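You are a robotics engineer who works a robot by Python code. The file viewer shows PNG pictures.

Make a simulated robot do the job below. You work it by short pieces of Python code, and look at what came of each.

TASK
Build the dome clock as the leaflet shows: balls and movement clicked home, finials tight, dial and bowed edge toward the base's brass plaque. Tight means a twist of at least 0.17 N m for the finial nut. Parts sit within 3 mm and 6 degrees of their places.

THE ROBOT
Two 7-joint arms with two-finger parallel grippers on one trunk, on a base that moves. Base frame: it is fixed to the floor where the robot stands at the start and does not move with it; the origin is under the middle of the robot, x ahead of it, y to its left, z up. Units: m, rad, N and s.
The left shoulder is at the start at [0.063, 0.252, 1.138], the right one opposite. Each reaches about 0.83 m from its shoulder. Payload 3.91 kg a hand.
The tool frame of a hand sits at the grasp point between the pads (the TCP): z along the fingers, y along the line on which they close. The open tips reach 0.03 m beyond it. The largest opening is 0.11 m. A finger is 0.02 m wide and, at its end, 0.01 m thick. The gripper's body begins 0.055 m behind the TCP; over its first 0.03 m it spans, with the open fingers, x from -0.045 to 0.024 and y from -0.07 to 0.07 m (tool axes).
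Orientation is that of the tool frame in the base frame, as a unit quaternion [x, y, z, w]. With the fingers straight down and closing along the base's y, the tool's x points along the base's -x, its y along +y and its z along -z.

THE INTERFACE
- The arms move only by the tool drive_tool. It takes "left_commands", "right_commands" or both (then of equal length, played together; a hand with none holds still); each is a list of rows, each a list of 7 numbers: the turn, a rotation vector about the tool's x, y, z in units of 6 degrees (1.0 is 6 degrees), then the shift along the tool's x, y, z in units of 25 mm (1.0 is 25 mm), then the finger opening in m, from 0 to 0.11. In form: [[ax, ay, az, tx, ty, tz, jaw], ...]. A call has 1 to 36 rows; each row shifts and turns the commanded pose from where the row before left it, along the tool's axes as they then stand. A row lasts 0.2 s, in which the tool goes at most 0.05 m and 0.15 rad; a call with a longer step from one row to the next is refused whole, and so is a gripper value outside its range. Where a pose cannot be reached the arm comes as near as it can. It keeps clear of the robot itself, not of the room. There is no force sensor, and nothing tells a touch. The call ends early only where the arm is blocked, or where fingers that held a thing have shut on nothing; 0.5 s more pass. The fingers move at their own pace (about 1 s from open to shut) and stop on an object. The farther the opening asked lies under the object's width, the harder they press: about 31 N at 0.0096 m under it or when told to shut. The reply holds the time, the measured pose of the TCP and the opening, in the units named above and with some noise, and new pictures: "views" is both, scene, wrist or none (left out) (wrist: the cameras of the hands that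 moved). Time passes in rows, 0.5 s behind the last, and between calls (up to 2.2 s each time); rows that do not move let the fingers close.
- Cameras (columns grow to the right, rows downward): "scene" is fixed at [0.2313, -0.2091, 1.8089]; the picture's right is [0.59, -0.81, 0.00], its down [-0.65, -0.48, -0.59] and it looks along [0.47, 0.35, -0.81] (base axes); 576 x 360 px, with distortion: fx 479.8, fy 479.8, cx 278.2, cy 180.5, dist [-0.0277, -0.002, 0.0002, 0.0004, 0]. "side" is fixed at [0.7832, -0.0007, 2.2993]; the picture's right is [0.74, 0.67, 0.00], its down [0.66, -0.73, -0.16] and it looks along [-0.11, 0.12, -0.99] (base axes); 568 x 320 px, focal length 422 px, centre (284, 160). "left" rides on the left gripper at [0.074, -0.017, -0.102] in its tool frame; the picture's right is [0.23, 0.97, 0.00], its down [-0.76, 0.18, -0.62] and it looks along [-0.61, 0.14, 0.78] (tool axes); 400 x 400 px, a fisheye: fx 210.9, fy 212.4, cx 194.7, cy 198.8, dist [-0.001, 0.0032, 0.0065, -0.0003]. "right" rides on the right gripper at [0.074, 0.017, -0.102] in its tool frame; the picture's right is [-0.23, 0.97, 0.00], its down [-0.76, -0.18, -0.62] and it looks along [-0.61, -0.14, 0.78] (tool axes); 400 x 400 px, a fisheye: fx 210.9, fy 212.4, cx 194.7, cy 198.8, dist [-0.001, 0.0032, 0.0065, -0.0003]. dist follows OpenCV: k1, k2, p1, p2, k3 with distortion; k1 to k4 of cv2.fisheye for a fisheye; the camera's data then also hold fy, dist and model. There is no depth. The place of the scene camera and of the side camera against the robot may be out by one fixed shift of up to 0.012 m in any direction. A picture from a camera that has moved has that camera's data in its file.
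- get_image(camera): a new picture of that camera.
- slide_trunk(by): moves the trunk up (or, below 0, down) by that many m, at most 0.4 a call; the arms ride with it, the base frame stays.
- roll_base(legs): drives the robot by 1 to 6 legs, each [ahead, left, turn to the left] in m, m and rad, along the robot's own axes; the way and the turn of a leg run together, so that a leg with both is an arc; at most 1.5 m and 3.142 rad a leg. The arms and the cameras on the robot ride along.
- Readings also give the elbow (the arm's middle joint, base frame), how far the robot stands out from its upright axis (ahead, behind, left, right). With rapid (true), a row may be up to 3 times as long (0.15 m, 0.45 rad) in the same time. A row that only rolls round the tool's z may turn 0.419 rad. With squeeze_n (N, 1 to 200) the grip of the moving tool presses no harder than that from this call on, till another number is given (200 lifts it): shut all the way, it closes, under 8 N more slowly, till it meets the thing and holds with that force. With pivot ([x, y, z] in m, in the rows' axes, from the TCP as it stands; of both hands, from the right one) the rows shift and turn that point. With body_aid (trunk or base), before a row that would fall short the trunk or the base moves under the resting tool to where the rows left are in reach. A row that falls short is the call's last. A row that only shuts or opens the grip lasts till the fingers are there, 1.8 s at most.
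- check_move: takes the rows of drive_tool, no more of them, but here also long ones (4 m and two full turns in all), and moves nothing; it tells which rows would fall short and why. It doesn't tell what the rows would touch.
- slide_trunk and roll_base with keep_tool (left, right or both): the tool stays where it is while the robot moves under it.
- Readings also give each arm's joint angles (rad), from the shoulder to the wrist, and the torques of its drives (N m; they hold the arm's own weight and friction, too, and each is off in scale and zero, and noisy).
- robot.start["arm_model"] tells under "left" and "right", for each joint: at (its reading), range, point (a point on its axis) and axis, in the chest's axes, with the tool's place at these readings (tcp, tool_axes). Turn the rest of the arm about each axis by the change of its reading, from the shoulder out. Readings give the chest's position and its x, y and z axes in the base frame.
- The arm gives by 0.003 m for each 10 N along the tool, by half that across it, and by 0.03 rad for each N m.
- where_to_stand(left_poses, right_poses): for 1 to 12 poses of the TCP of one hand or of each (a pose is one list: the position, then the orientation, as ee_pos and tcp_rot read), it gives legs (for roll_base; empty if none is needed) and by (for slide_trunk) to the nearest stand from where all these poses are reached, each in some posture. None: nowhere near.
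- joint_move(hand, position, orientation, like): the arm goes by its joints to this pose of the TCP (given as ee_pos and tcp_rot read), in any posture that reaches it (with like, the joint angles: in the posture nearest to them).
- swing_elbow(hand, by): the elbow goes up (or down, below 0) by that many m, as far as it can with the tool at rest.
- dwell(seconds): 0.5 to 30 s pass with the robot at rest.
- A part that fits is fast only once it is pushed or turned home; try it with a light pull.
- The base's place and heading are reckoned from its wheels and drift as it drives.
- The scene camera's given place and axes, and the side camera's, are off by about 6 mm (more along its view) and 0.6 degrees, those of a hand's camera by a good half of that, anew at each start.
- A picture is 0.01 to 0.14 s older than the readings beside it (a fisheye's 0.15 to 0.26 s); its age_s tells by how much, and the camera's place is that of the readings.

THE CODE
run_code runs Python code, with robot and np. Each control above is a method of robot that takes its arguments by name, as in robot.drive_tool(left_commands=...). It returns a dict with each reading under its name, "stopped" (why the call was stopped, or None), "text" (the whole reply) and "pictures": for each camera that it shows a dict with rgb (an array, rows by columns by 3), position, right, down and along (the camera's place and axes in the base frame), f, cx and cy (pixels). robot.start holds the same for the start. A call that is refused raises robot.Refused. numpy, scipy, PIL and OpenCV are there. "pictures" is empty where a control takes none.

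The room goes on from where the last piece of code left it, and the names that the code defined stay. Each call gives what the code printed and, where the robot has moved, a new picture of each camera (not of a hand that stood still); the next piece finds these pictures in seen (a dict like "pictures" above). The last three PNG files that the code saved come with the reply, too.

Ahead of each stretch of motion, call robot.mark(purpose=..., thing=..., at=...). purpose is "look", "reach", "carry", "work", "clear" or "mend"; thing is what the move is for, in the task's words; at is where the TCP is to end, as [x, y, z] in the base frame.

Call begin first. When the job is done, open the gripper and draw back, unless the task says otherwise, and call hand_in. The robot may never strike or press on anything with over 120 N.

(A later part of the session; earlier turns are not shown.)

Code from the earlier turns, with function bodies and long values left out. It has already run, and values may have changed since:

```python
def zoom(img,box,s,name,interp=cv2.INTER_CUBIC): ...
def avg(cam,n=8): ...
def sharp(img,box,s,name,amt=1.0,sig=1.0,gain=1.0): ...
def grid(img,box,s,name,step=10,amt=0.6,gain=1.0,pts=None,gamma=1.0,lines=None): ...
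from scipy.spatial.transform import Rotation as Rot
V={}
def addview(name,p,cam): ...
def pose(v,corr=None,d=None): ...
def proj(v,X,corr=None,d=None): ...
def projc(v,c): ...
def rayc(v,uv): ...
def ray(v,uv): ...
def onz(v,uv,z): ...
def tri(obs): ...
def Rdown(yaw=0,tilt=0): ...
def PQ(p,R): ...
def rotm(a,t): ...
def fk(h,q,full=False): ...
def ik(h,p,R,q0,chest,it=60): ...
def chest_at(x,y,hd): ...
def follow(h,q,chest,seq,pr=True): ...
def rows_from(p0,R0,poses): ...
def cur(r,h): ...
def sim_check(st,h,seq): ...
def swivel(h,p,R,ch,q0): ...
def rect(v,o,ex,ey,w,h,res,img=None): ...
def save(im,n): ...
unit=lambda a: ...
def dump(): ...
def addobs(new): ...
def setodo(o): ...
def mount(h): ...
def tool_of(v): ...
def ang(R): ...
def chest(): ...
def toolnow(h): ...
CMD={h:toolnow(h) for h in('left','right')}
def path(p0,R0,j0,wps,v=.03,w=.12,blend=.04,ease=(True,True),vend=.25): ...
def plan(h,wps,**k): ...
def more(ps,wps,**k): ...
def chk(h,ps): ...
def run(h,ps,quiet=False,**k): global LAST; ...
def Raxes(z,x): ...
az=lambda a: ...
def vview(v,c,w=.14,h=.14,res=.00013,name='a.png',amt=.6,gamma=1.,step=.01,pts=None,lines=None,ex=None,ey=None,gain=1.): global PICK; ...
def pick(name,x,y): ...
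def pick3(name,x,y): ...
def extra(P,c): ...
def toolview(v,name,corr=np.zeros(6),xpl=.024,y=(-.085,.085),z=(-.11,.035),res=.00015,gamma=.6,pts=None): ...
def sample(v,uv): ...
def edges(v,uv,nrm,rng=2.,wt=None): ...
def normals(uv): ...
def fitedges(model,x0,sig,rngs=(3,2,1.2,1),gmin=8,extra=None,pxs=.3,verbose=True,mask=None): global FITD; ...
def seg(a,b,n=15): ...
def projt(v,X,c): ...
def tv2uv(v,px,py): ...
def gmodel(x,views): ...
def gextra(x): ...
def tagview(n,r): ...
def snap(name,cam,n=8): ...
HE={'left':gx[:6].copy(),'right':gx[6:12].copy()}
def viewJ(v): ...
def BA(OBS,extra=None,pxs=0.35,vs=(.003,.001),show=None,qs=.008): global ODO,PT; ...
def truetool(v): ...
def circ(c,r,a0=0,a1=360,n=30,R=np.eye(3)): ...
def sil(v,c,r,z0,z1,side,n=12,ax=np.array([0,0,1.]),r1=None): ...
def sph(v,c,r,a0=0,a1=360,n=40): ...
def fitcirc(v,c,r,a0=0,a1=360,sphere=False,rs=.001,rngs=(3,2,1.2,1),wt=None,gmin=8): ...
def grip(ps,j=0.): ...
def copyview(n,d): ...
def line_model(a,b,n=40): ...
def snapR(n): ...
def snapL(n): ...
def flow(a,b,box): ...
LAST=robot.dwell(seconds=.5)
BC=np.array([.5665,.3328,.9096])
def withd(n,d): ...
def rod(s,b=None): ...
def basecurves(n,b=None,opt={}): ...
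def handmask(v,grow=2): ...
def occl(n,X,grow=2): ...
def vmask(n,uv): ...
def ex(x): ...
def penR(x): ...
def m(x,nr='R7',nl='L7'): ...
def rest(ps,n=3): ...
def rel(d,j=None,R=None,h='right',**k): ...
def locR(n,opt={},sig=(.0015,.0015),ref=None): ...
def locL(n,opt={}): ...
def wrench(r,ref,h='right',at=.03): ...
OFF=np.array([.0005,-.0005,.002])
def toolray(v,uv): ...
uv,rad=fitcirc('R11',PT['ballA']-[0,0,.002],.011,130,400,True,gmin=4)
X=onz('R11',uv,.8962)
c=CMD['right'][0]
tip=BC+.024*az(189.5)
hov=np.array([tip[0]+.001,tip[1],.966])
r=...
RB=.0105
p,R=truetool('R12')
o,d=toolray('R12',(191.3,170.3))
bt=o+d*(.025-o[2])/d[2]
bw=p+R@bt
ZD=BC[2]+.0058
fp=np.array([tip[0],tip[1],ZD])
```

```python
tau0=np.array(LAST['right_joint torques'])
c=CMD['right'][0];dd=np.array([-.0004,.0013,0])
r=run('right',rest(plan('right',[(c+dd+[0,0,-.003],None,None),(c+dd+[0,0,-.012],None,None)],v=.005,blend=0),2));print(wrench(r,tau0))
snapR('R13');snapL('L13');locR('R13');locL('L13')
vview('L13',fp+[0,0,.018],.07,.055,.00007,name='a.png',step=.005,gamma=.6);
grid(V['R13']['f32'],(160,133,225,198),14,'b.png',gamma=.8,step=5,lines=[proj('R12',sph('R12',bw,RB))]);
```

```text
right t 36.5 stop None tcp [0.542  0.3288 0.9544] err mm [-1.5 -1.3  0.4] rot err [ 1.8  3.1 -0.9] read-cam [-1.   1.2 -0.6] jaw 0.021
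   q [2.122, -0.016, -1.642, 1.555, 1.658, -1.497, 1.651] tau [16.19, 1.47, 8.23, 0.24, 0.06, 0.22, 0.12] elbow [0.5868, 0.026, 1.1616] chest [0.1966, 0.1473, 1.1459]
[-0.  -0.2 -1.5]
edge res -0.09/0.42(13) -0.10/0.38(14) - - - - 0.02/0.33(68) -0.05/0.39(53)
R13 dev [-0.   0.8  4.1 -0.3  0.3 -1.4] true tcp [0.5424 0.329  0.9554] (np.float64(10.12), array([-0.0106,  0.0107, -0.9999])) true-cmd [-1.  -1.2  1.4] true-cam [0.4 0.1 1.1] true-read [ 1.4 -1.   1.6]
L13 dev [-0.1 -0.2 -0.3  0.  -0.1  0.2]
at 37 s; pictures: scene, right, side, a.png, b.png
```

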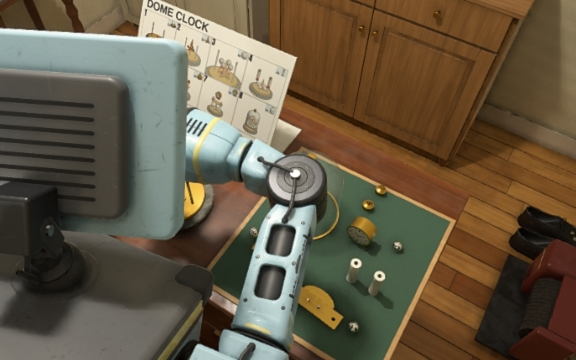

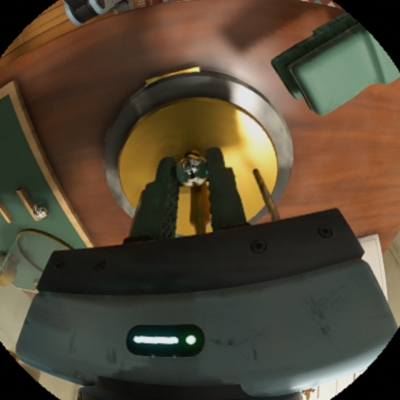

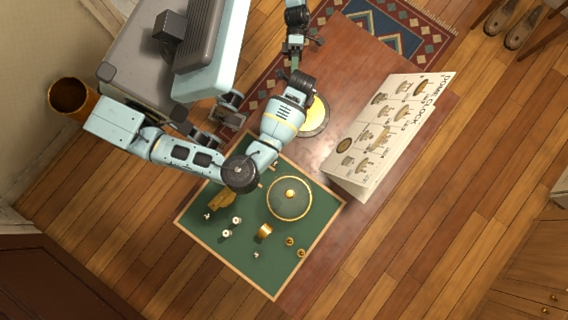

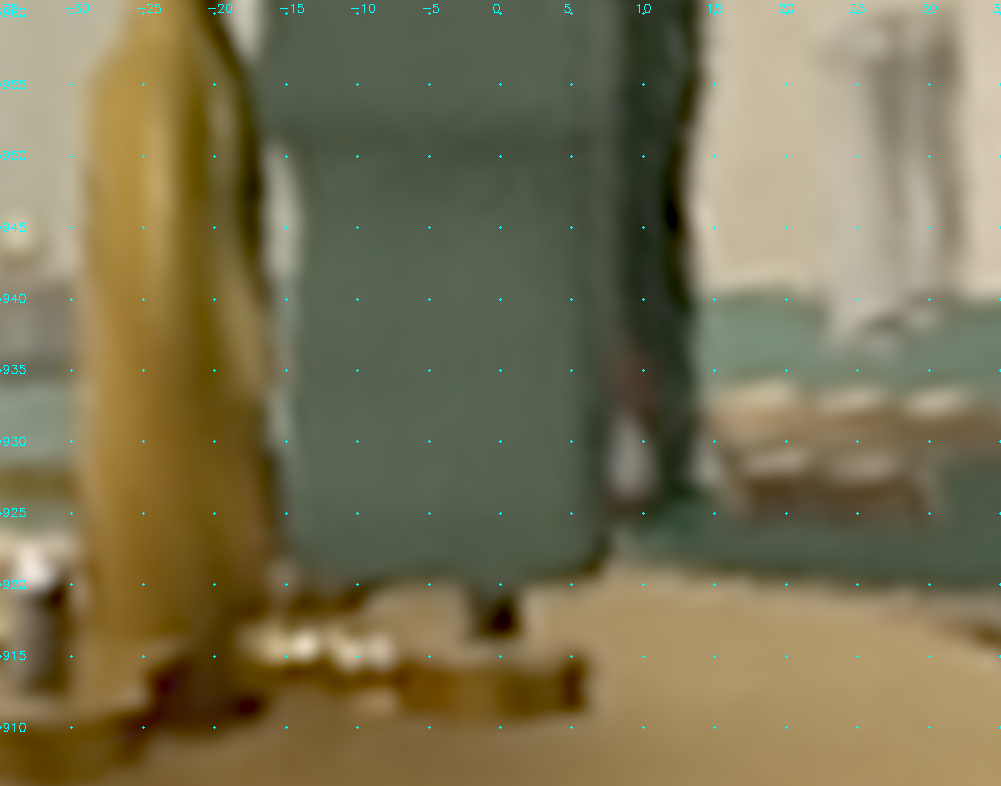

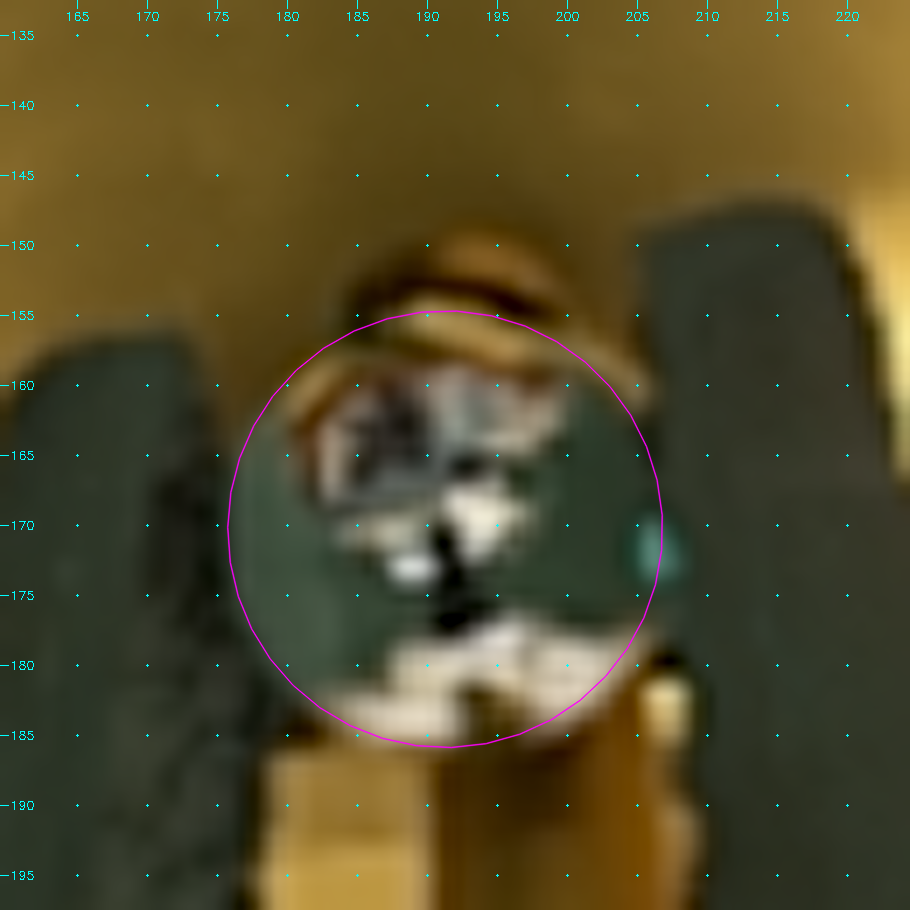

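```python
robot.mark(purpose="work",thing="ball",at=(CMD['right'][0]-[0,0,.005]).tolist())
r=run('right',rest(rel([.0003,0,-.008],v=.004),1));print(wrench(r,tau0))
snapR('R14');snapL('L14');locR('R14');locL('L14')
vview('L14',fp+[0,0,.018],.07,.055,.00007,name='a.png',step=.005,gamma=.6);
grid(V['R14']['f32'],(160,133,225,198),14,'b.png',gamma=.8,step=5,lines=[proj('R12',sph('R12',bw,RB))]);
```

```text
right t 37.8 stop None tcp [0.5425 0.3305 0.9477] err mm [-1.3  0.3  1.7] rot err [1.8 1.  0.5] read-cam [-1.   0.3  0.4] jaw 0.021
   q [2.112, -0.017, -1.649, 1.552, 1.648, -1.491, 1.649] tau [15.63, 2.96, 7.14, 0.35, -0.16, 0.11, 0.09] elbow [0.5881, 0.0266, 1.158] chest [0.1964, 0.1472, 1.1459]
[-1.1  0.2  1.1]
edge res -0.17/0.40(12) -0.14/0.24(13) - - - - 0.00/0.36(70) -0.09/0.50(58)
R14 dev [ 0.3  0.6  2.3 -1.7  1.3 -2.2] true tcp [0.5431 0.3292 0.95  ] (np.float64(10.27), array([-0.009 ,  0.0094, -0.9999])) true-cmd [-0.6 -1.   4. ] true-cam [ 0.7 -1.3  2.3] true-read [ 1.6 -1.6  1.9]
L14 dev [-0.2 -0.3 -0.6  0.  -0.   0.4]
at 38 s; pictures: scene, right, side, a.png, b.png
```

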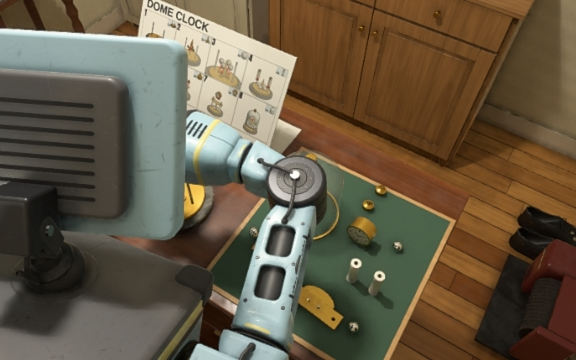

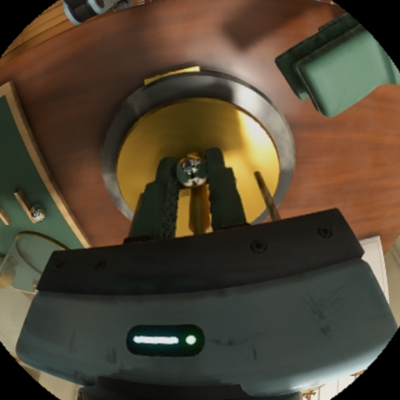

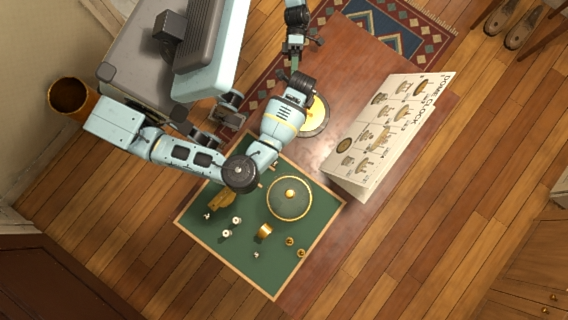

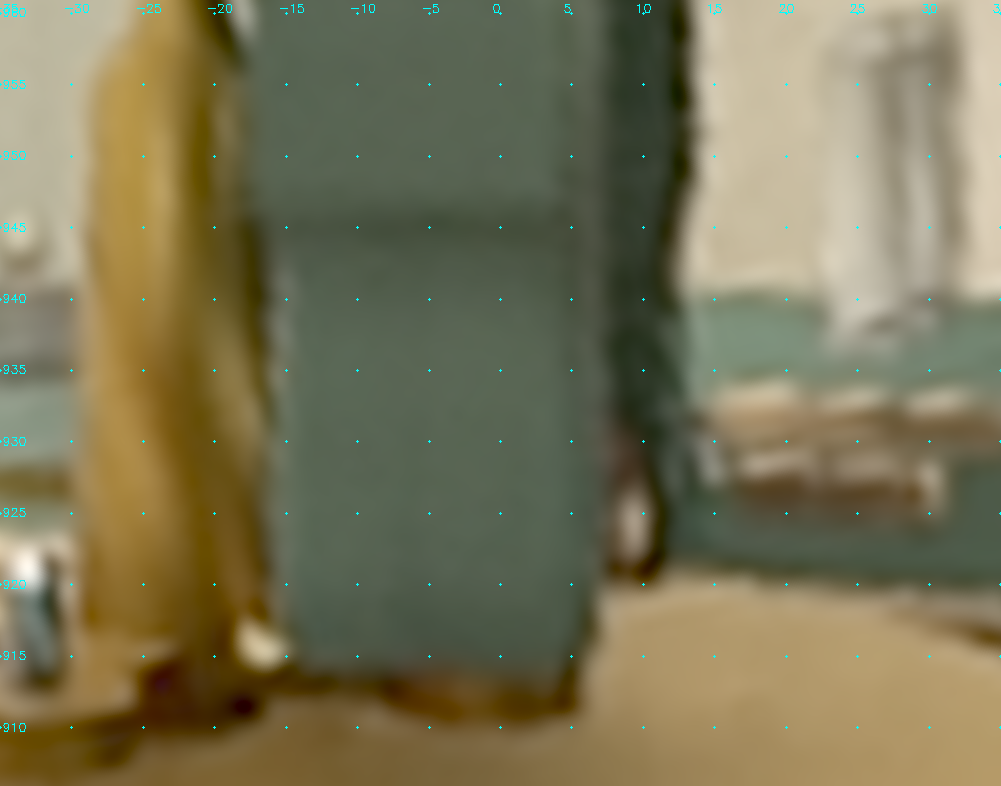

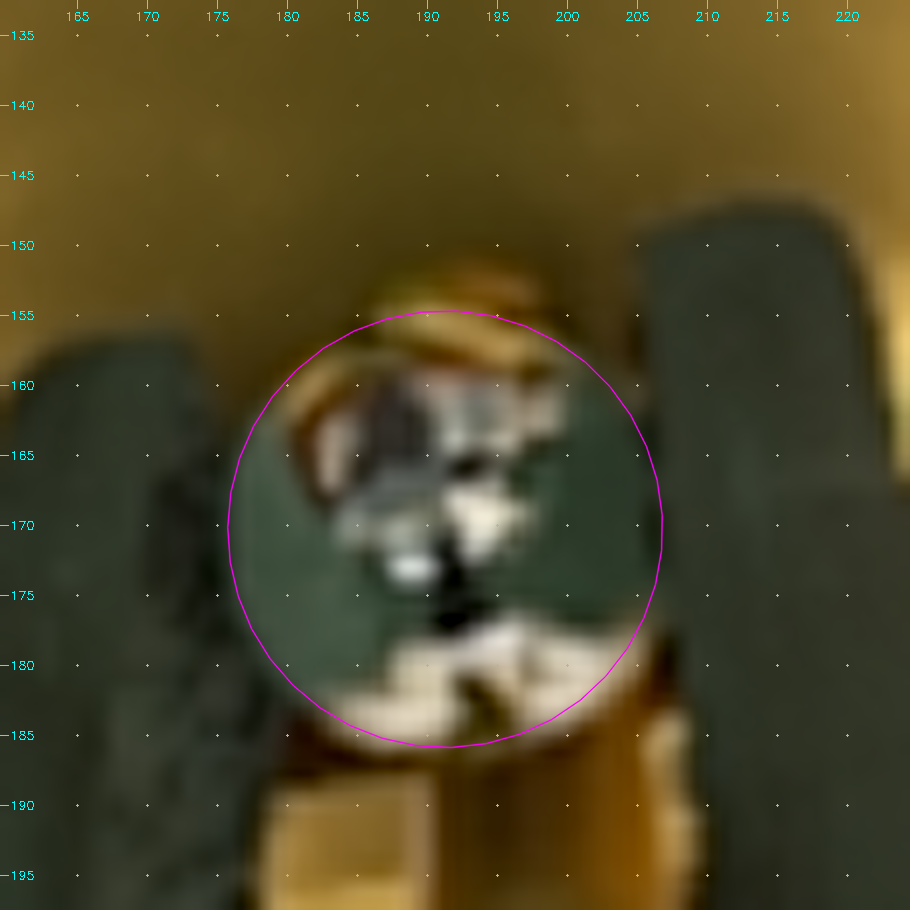

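```python
r=run('right',rest(rel([0,0,-.004],v=.003),1));print(wrench(r,tau0))
snapR('R15');snapL('L15');locR('R15');locL('L15')
vview('L15',fp+[0,0,.018],.07,.055,.00007,name='a.png',step=.005,gamma=.6);
grid(V['R15']['f32'],(160,133,225,198),14,'b.png',gamma=.8,step=5,lines=[proj('R12',sph('R12',bw,RB))]);
```

```text
right t 38.9 stop None tcp [0.542  0.3301 0.9461] err mm [-1.7 -0.1  4.1] rot err [3.7 1.6 0.5] read-cam [-1.   0.6  0.2] jaw 0.0211
   q [2.108, -0.017, -1.649, 1.553, 1.644, -1.489, 1.651] tau [12.28, 3.28, 4.11, -0.07, -0.66, 0.26, 0.02] elbow [0.5881, 0.0266, 1.158] chest [0.1953, 0.1463, 1.1456]
[-3.1 -1.1 10.8]
edge res -0.13/0.32(11) -0.24/0.37(12) - - - - 0.04/0.44(69) -0.03/0.41(54)
R15 dev [-0.3  0.4  2.5 -1.3  0.8 -2.3] true tcp [0.5423 0.3292 0.9481] (np.float64(10.26), array([-0.0089,  0.0112, -0.9999])) true-cmd [-1.5 -1.   6.1] true-cam [ 0.3 -0.9  2.1] true-read [ 1.3 -1.5  1.8]
L15 dev [-0.6 -0.4 -0.5  0.   0.3  0.4]
at 39 s; pictures: scene, side, a.png, b.png
```

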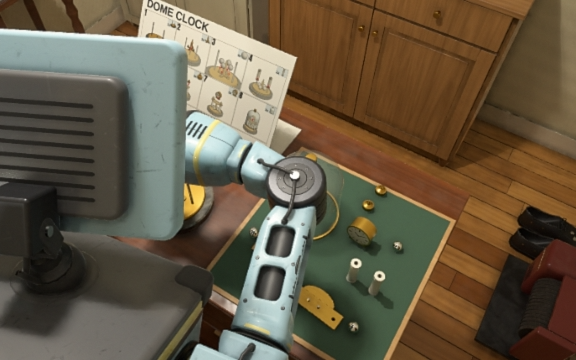

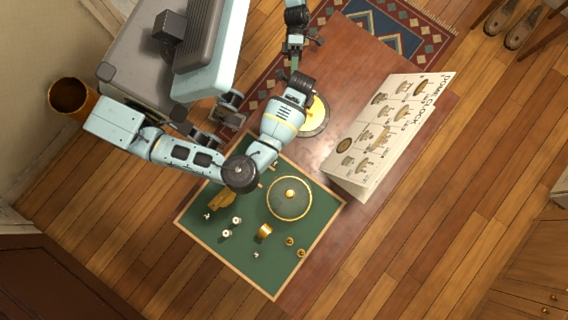

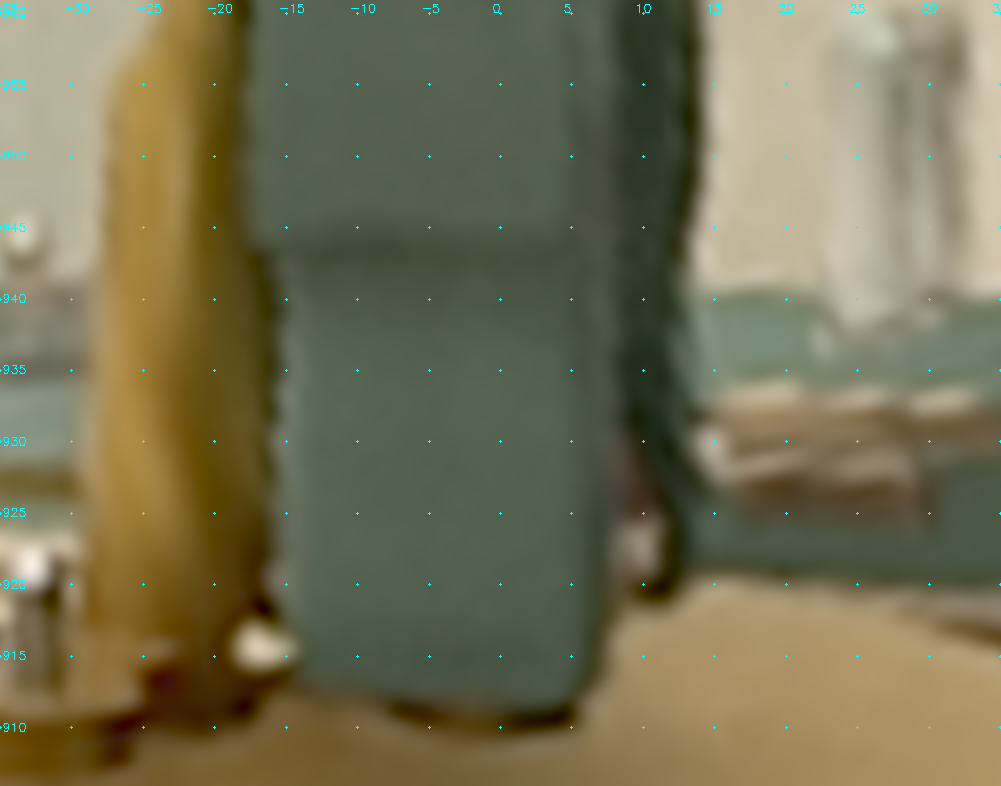

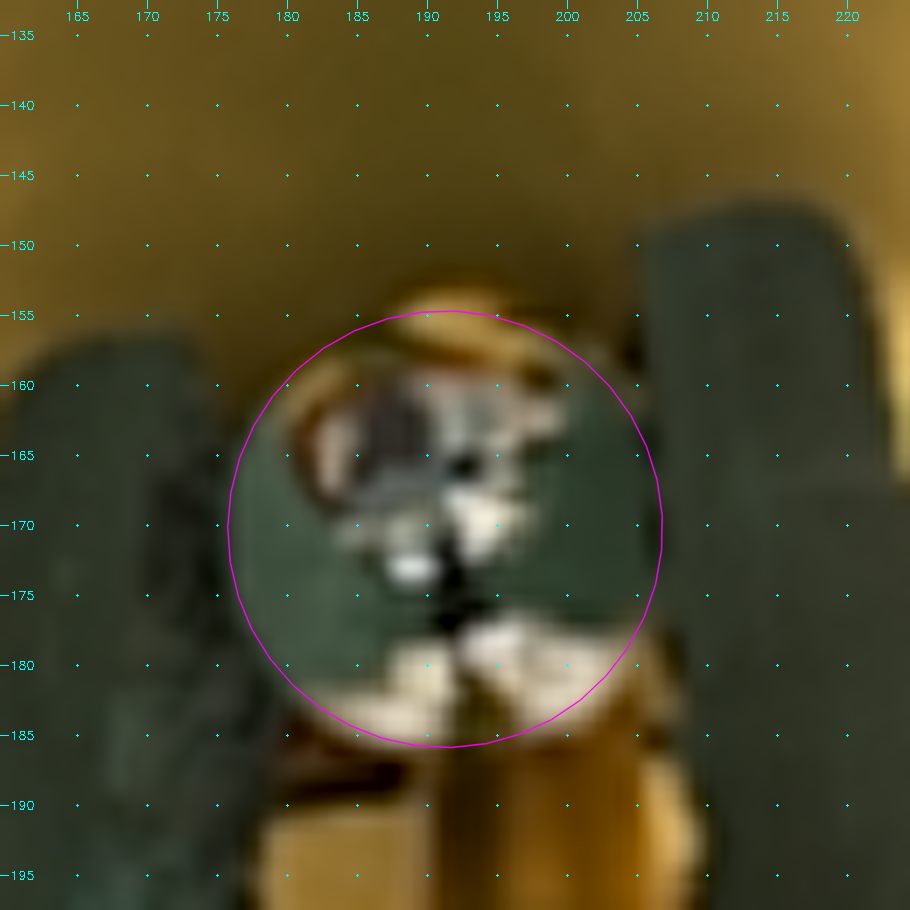

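```python
r=run('right',rest(rel([0,0,-.0028],v=.003),1));print(wrench(r,tau0))
snapR('R16');snapL('L16');locR('R16');locL('L16')
a=vview('L16',fp+[.008,0,.018],.07,.055,.00007,name='a.png',step=.005,gamma=.6);
r=run('right',rest(rel([0,0,.0115],v=.005),2));print(wrench(r,tau0))
snapR('R17');snapL('L17');locR('R17');locL('L17')
vview('L17',fp+[.008,0,.018],.07,.055,.00007,name='b.png',step=.005,gamma=.6);
save(np.hstack([grid(V[n]['f32'],(165,138,220,218),8,None,gamma=.8) for n in('R15','R16','R17')]),'c.png')
```

```text
right t 39.8 stop None tcp [0.542  0.33   0.9459] err mm [-1.8 -0.1  6.7] rot err [4.8 1.1 0.2] read-cam [-1.   0.6  0.3] jaw 0.0211
   q [2.107, -0.017, -1.649, 1.553, 1.642, -1.489, 1.651] tau [11.55, 2.82, 2.95, 0.11, -0.56, 0.22, 0.08] elbow [0.5886, 0.0271, 1.1587] chest [0.1951, 0.1461, 1.1456]
[-2.8 -0.8 13.8]
edge res -0.16/0.32(11) -0.35/0.37(12) - - - - -0.04/0.41(72) -0.11/0.41(54)
R16 dev [-0.3  0.3  2.3 -1.2  0.7 -2.3] true tcp [0.5422 0.3292 0.9479] (np.float64(10.25), array([-0.0084,  0.0122, -0.9999])) true-cmd [-1.5 -1.   8.7] true-cam [ 0.3 -0.9  2. ] true-read [ 1.2 -1.4  1.7]
L16 dev [-0.9 -0.5 -3.6  0.2  0.3  1.1]
right t 41.3 stop None tcp [0.5416 0.3296 0.9521] err mm [-2.1 -0.5  1.4] rot err [1.1 6.5 0.9] read-cam [ 1.   2.9 -0.5] jaw 0.0211
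   q [2.112, -0.016, -1.639, 1.55, 1.653, -1.499, 1.646] tau [17.55, 3.42, 8.12, -0.21, -0.51, -0.1, 0.1] elbow [0.5884, 0.0262, 1.1592] chest [0.197, 0.1475, 1.1455]
[-2.9  0.7 -2.7]
edge res -0.15/0.26(13) 0.08/0.26(13) - - - - 0.03/0.36(71) -0.06/0.45(57)
R17 dev [-0.3  0.4  5.9 -0.7  1.  -0.5] true tcp [0.5432 0.3293 0.9529] (np.float64(10.13), array([-0.0137,  0.0108, -0.9998])) true-cmd [-0.5 -0.9  2.2] true-cam [ 1.6 -0.4  0.8] true-read [ 0.6 -3.2  1.3]
L17 dev [-0.3 -0.3 -0.9  0.3 -0.1  0.3]
at 41 s; pictures: scene, right, side, a.png, b.png, c.png
```

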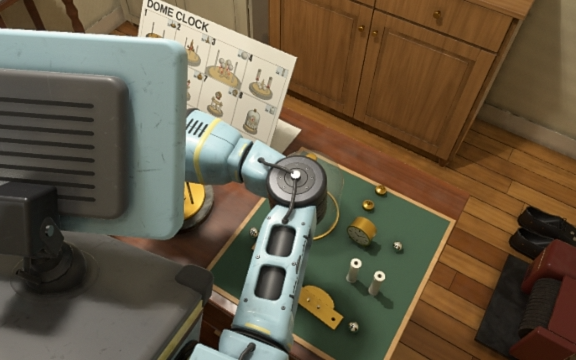

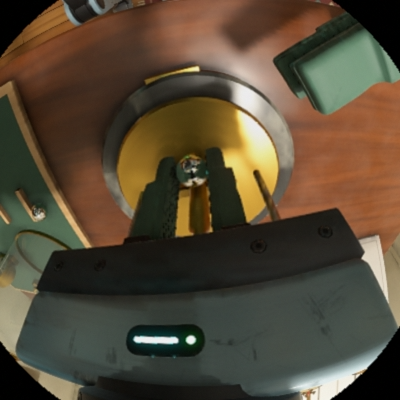

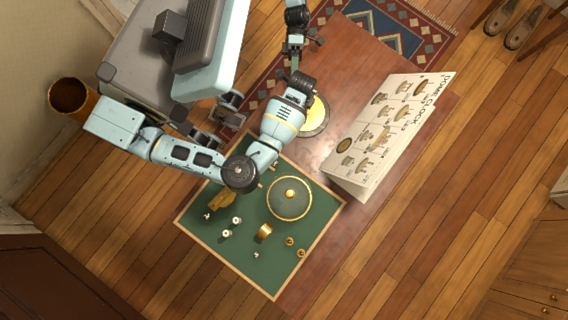

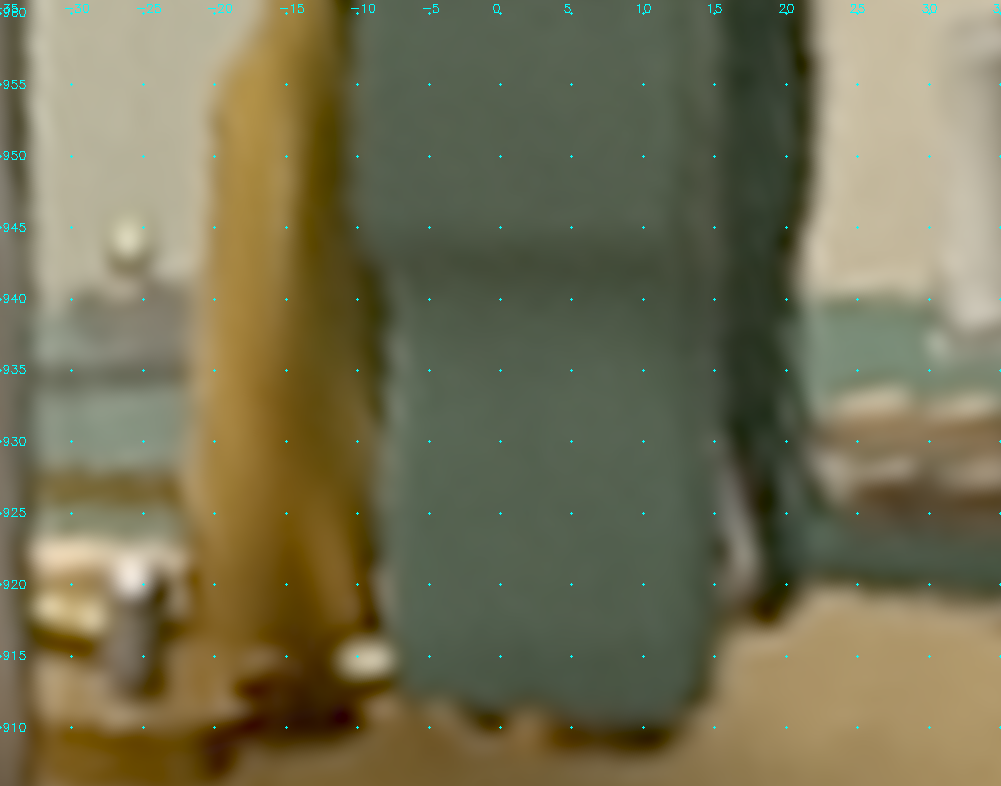

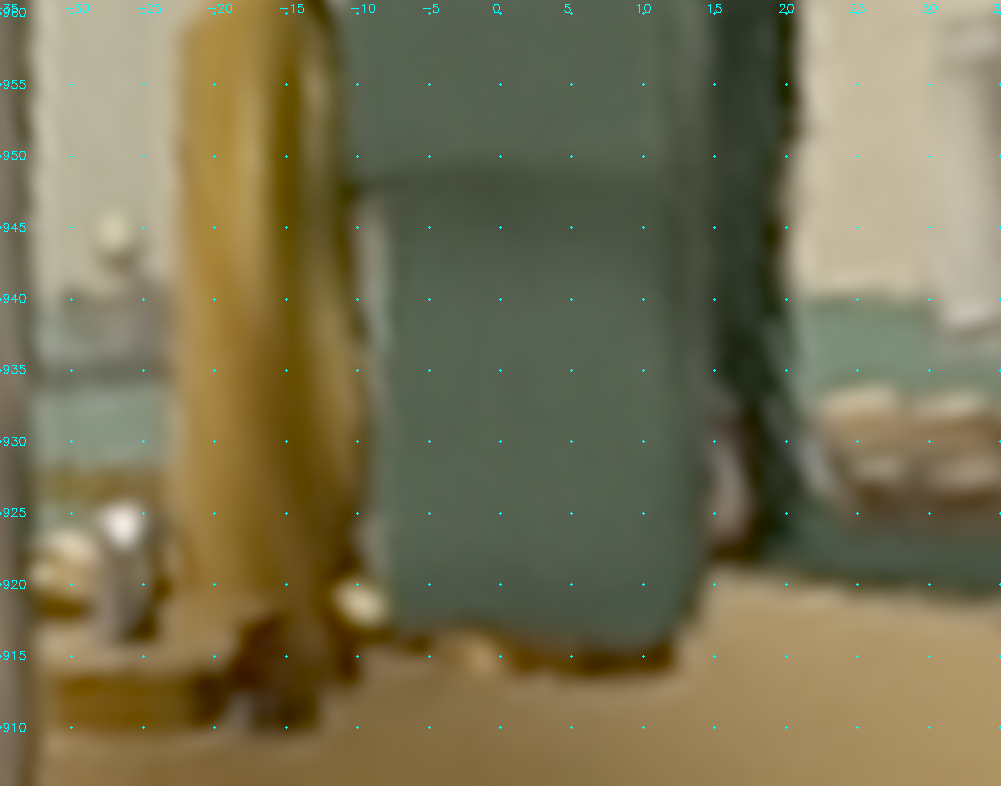

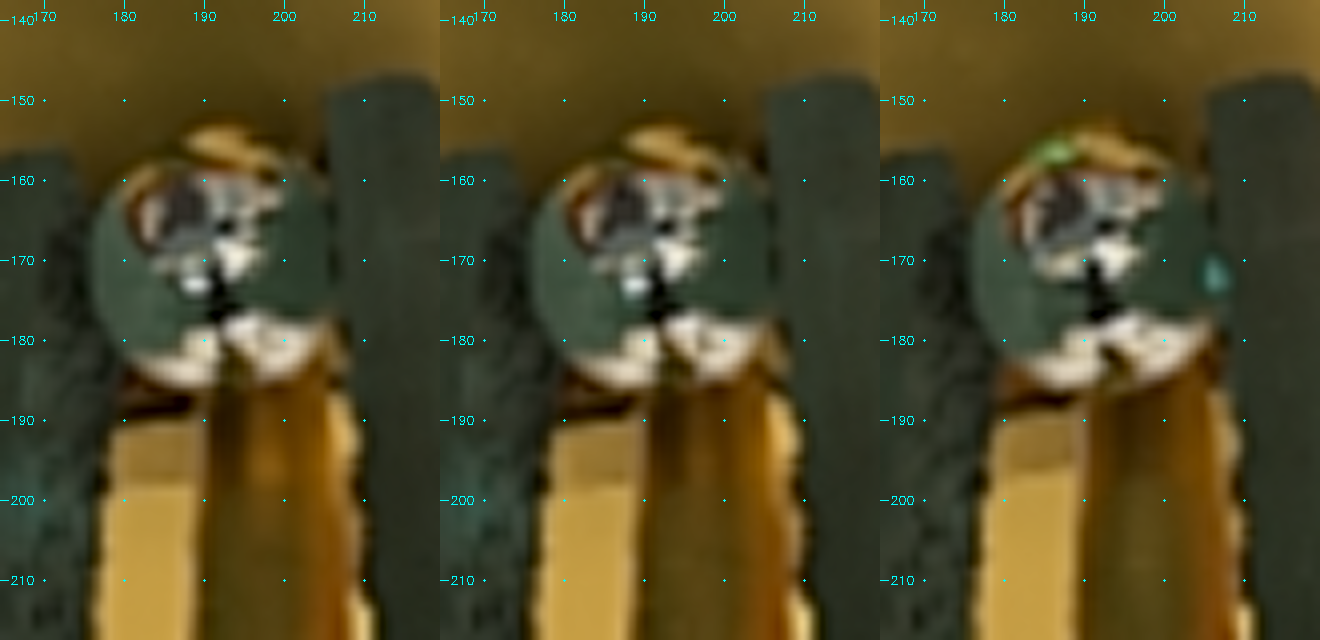

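```python
def m(x): return [(n,proj(n,circ([x[0],x[1],x[3]],x[2],0,357,90))) for n in('S0','D0','R1')]
x,sd=fitedges(m,[.719,.08,.0765,.889],[.003,.003,.003,.002],rngs=(1.5,1,1));print(x);DOME=x
a=vview('R1',[.585,.11,.894],.16,.13,.00015,'a.png',ex=[0,-1,0],ey=[-1,0,0]);
vview('R12',[.585,.11,.894],.16,.13,.00015,'b.png',ex=[0,-1,0],ey=[-1,0,0],gamma=.7);
V['L3']['d']=V['L7']['d'].copy();V['L3']['p']=V['L7']['p'];V['L3']['R']=V['L7']['R']
V['L3']['d']=fitedges(lambda x:basecurves(withd('L3',x),None,dict(pin=1)),V['L7']['d'],[.005]*3+[.002]*3,rngs=(3,2,1.5,1.2),pxs=.45)[0]
vview('L3',[DOME[0],DOME[1],.985],.2,.22,.0002,'c.png');
```

```text
edge res -0.33/0.43(90) 0.39/0.15(90) -0.11/0.46(84)
[0.7194 0.0799 0.0739 0.8883]
edge res -0.04/0.15(25) -0.05/0.53(22) -0.28/0.61(22) -0.11/0.33(22) 0.27/0.24(10) 0.03/0.36(9) -0.01/0.16(70) 0.14/0.71(16) 0.02/0.74(20)
at 41 s; pictures: a.png, b.png, c.png
```

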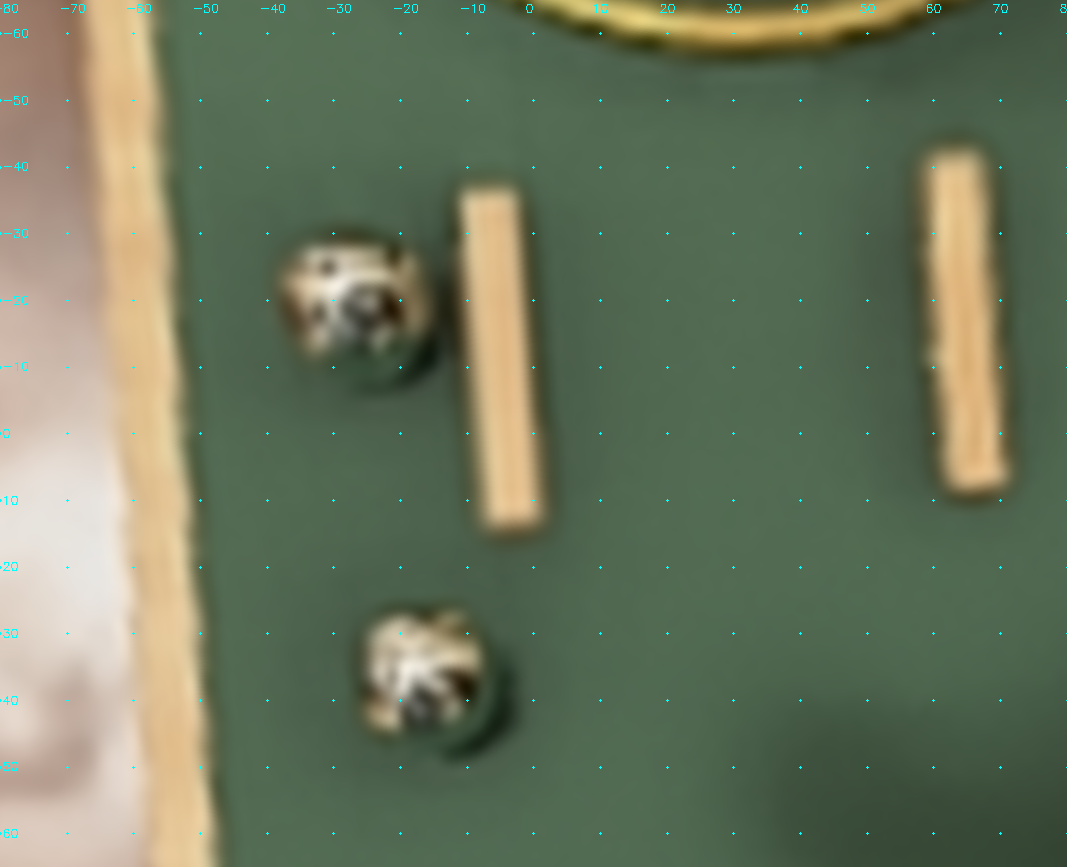

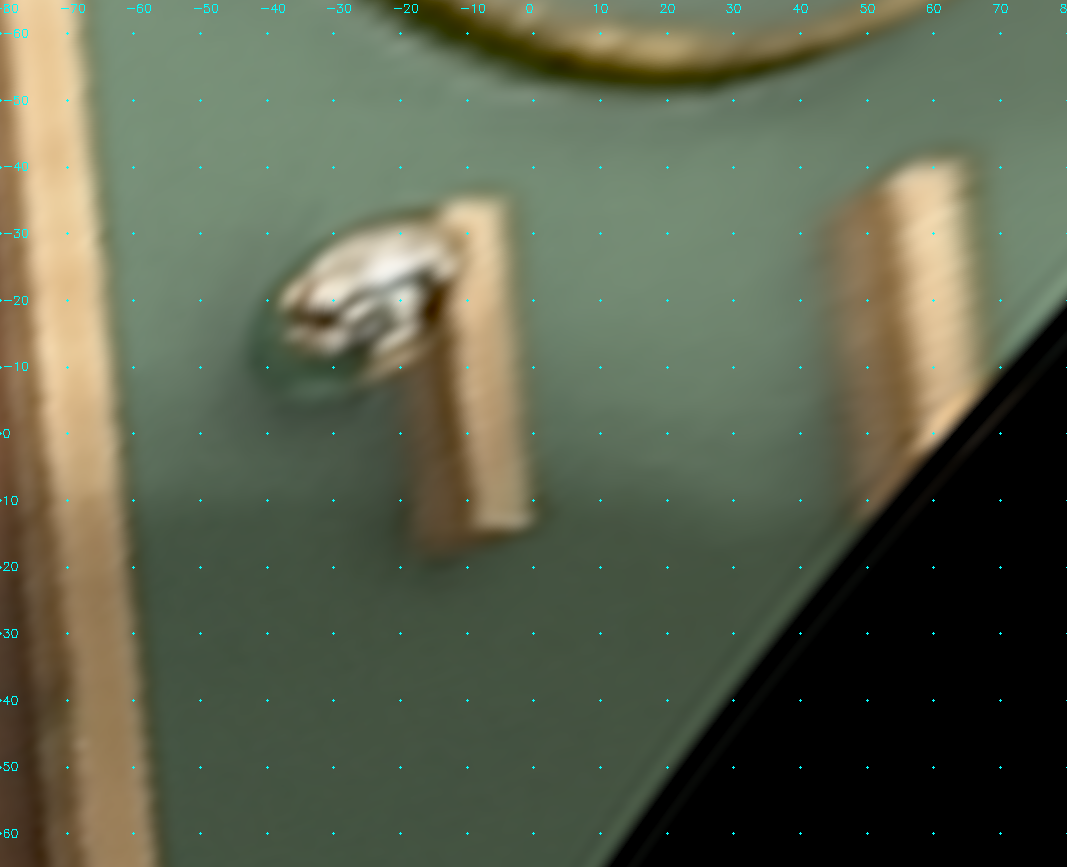

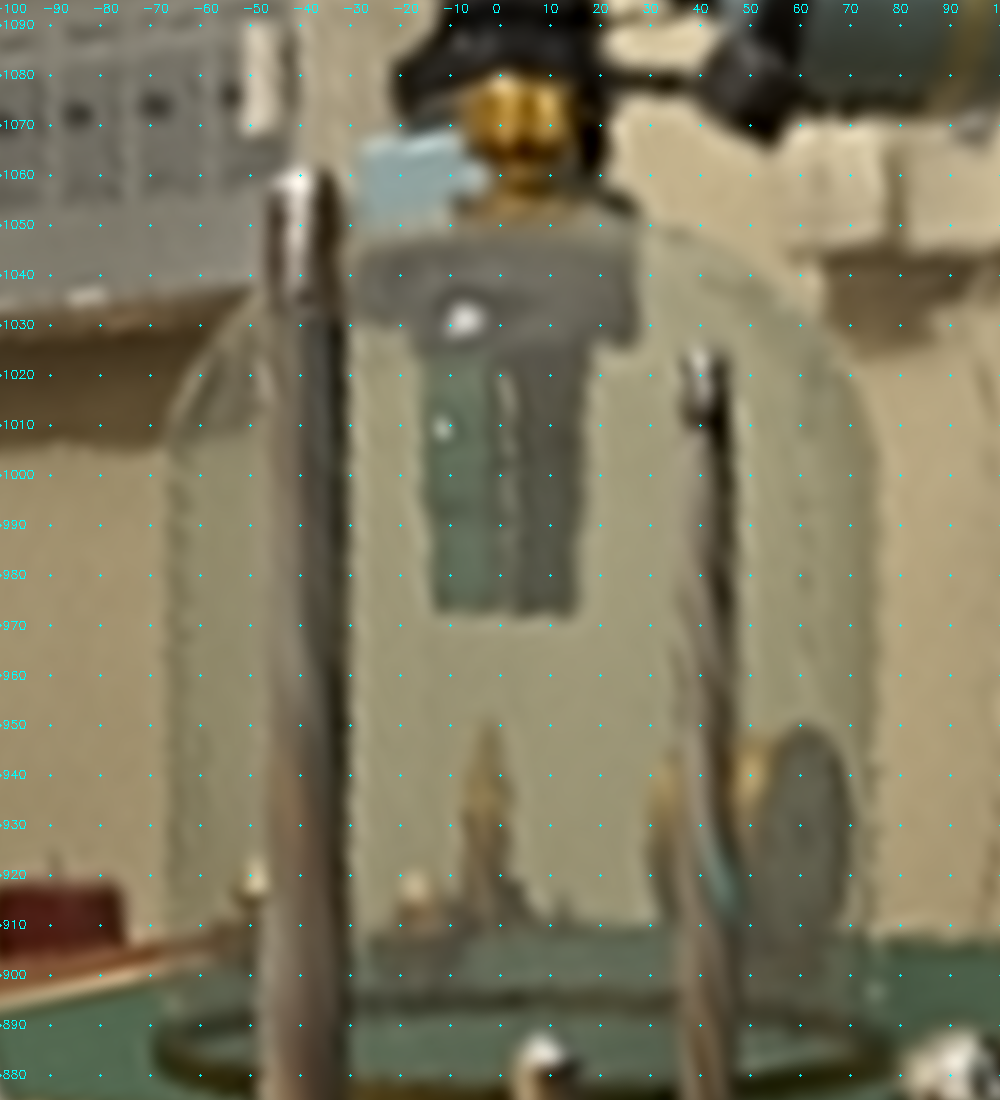

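```python
def boxpts(x,y,z,s=.006):
    g=[np.linspace(a,b,max(2,int((b-a)/s)+1)) for a,b in(x,y,z)];P=np.stack(np.meshgrid(*g),-1).reshape(-1,3)
    on=sum(np.isclose(P[:,k],g[k][0])|np.isclose(P[:,k],g[k][-1]) for k in range(3))>0;return P[on]
def grippts(j):
    P=[boxpts((-.024,.024),(-.056,.056),(-.11,-.055)),boxpts((-.045,-.024),(-.03,.03),(-.10,-.055)),boxpts((.06,.105),(0,.04),(-.135,-.09))]
    for z in np.linspace(-.25,-.11,8):P.append(circ([0,0,z],.052,0,350,24))
    for s in(1,-1):
        for z,t in(((.003,.03),.0098),((-.055,.003),.0145)): P.append(boxpts((-.0105,.0105),(j/2,j/2+t),z,.004)*[1,s,1])
    return np.vstack(P)
def domedist(X):
    r=np.hypot(X[:,0]-DOME[0],X[:,1]-DOME[1]);d=np.hypot(np.maximum(r-.018,0),np.maximum(X[:,2]-1.002,0))-.0535
    return np.minimum(d,np.hypot(np.maximum(r-.012,0),np.maximum(X[:,2]-1.084,0)))
def cyld(X,c,r,zt): return np.maximum(np.hypot(X[:,0]-c[0],X[:,1]-c[1])-r,X[:,2]-zt)
LEFTP=lambda:tool_of('L7')[0]+(grippts(.012)*[1,-1,1])@tool_of('L7')[1].T
from scipy.spatial import cKDTree
LT=cKDTree(LEFTP())
OBST={'dome':domedist,'rodL':lambda X:cyld(X,rod(1),.003,.997),'rodR':lambda X:cyld(X,rod(-1),.003,.997),'stem':lambda X:np.minimum(cyld(X,BC,.0067,.957),cyld(X,BC,.003,.975)),'left':lambda X:LT.query(X)[0],
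'pil1':lambda X:cyld(X,PT['pil1'],.012,.959),'pil2':lambda X:cyld(X,PT['pil2'],.012,.959),'mov':lambda X:cyld(X,[.735,-.045],.035,.95),'leaf':lambda X:-(X-PT['leafNR'])@unit([.87,.07,-.49])}
def clear(ps,extra=None,off=None):
    out={k:1. for k in OBST}
    for p,R,j in ps:
        G=grippts(max(j,.02));G=G if extra is None else np.vstack([G,extra]);X=p+(OFF if off is None else off)+G@R.T
        for k,f in OBST.items(): out[k]=min(out[k],f(X).min())
    return {k:int(round(a*1000)) for k,a in out.items()}
bB=np.array([.6035,.1365,.896])
for yaw in(85,95,105):
    for t in(0,-10,-15,-20,-25):
        R=Rdown(yaw,t);print(yaw,t,R[:,2],clear([(bB-R@[0,0,.025],R,.038)],off=0)['dome'])
bp=BC+.024*az(9.5)+[0,0,.0155]
for t in(-15,-20):
    R=Rdown(10,t);print(clear([(bp-R@[0,0,.025],R,.032)],off=0))
```

```text
85 0 [ 0.  0. -1.] -3
85 -10 [-0.0151 -0.173  -0.9848] 3
85 -15 [-0.0226 -0.2578 -0.9659] 6
85 -20 [-0.0298 -0.3407 -0.9397] 11
85 -25 [-0.0368 -0.421  -0.9063] 15
95 0 [ 0.  0. -1.] -2
95 -10 [ 0.0151 -0.173  -0.9848] 7
95 -15 [ 0.0226 -0.2578 -0.9659] 13
95 -20 [ 0.0298 -0.3407 -0.9397] 18
95 -25 [ 0.0368 -0.421  -0.9063] 24
105 0 [ 0.  0. -1.] 2
105 -10 [ 0.0449 -0.1677 -0.9848] 14
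105 -15 [ 0.067  -0.25   -0.9659] 20
105 -20 [ 0.0885 -0.3304 -0.9397] 27
105 -25 [ 0.1094 -0.4082 -0.9063] 29
{'dome': 151, 'rodL': 18, 'rodR': 19, 'stem': 13, 'left': 81, 'pil1': 359, 'pil2': 409, 'mov': 311, 'leaf': 104}
{'dome': 150, 'rodL': 22, 'rodR': 22, 'stem': 13, 'left': 91, 'pil1': 360, 'pil2': 410, 'mov': 310, 'leaf': 96}
at 41 s; pictures: none, as the robot has not moved
```

```python
def release(j,d=(0,0,0),thing='ball',zup=1.04,v=.005):
    c=CMD['right'][0]+np.array(d);robot.mark(purpose="clear",thing=thing,at=[c[0],c[1],zup])
    ps=rel(d,v=v) if np.linalg.norm(d)>0 else []
    return run('right',ps+[(c,CMD['right'][1],j)],quiet=True)
release(.033,(0,0,-.003))
RBb=Rdown(98,-17);gB=bB+[0,.0012,0]-RBb@[0,0,.0255]-OFF*[1,1,.5]
c=CMD['right'][0]
ps=plan('right',[([c[0],c[1],1.0],None,.033),([.535,.25,1.03],Rdown(35,-5),.036),([gB[0]-.012,gB[1]+.012,.99],RBb,.04),(gB+[0,0,.014],RBb,.04)],v=.03,w=.145,blend=[.025,.04,.025])
print(chk('right',ps),clear(ps))
cl=clear(ps)
if cl['dome']>12 and min(cl.values())>4:
    robot.mark(purpose="reach",thing="ball",at=gB.tolist())
    r=run('right',rest(ps))
    snapR('R18');snapL('L18');locL('L18')
    vview('L18',BC+[0,0,.03],.09,.07,.0001,name='a.png');
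    grid(V['R18']['f32'],(110,80,280,230),7,'b.png',lines=[proj('R18',sph('R18',bB,RB))],gamma=.7);
    p,R=truetool('R18')
    vview('L18',bB+[0,0,.02],.14,.1,.00015,name='c.png',gamma=.7,pts=[bB]+[p+R@[a,b,.03] for a in(-.01,.01) for b in(-.0295,-.02,.02,.0295)]);
```

```text
(17, 'every row is in reach') {'dome': 18, 'rodL': 17, 'rodR': 12, 'stem': 13, 'left': 38, 'pil1': 150, 'pil2': 199, 'mov': 134, 'leaf': 96}
right t 46.3 stop None tcp [0.601  0.1468 0.9337] err mm [-1.   1.2  0.3] rot err [ 3.4  1.1 -1.1] read-cam [ 0.9  1.7 -0.3] jaw 0.0388
   q [2.145, 0.374, -1.759, 1.854, 1.63, -1.695, 0.016] tau [16.67, 1.07, 7.25, 0.53, 0.05, -0.15, 0.09] elbow [0.61, -0.0998, 1.1671] chest [0.1971, 0.1474, 1.1457]
L18 dev [10.2 -5.  -0.2 -0.2 -0.2  3.1]
at 46 s; pictures: scene, right, side, a.png, b.png, c.png
```

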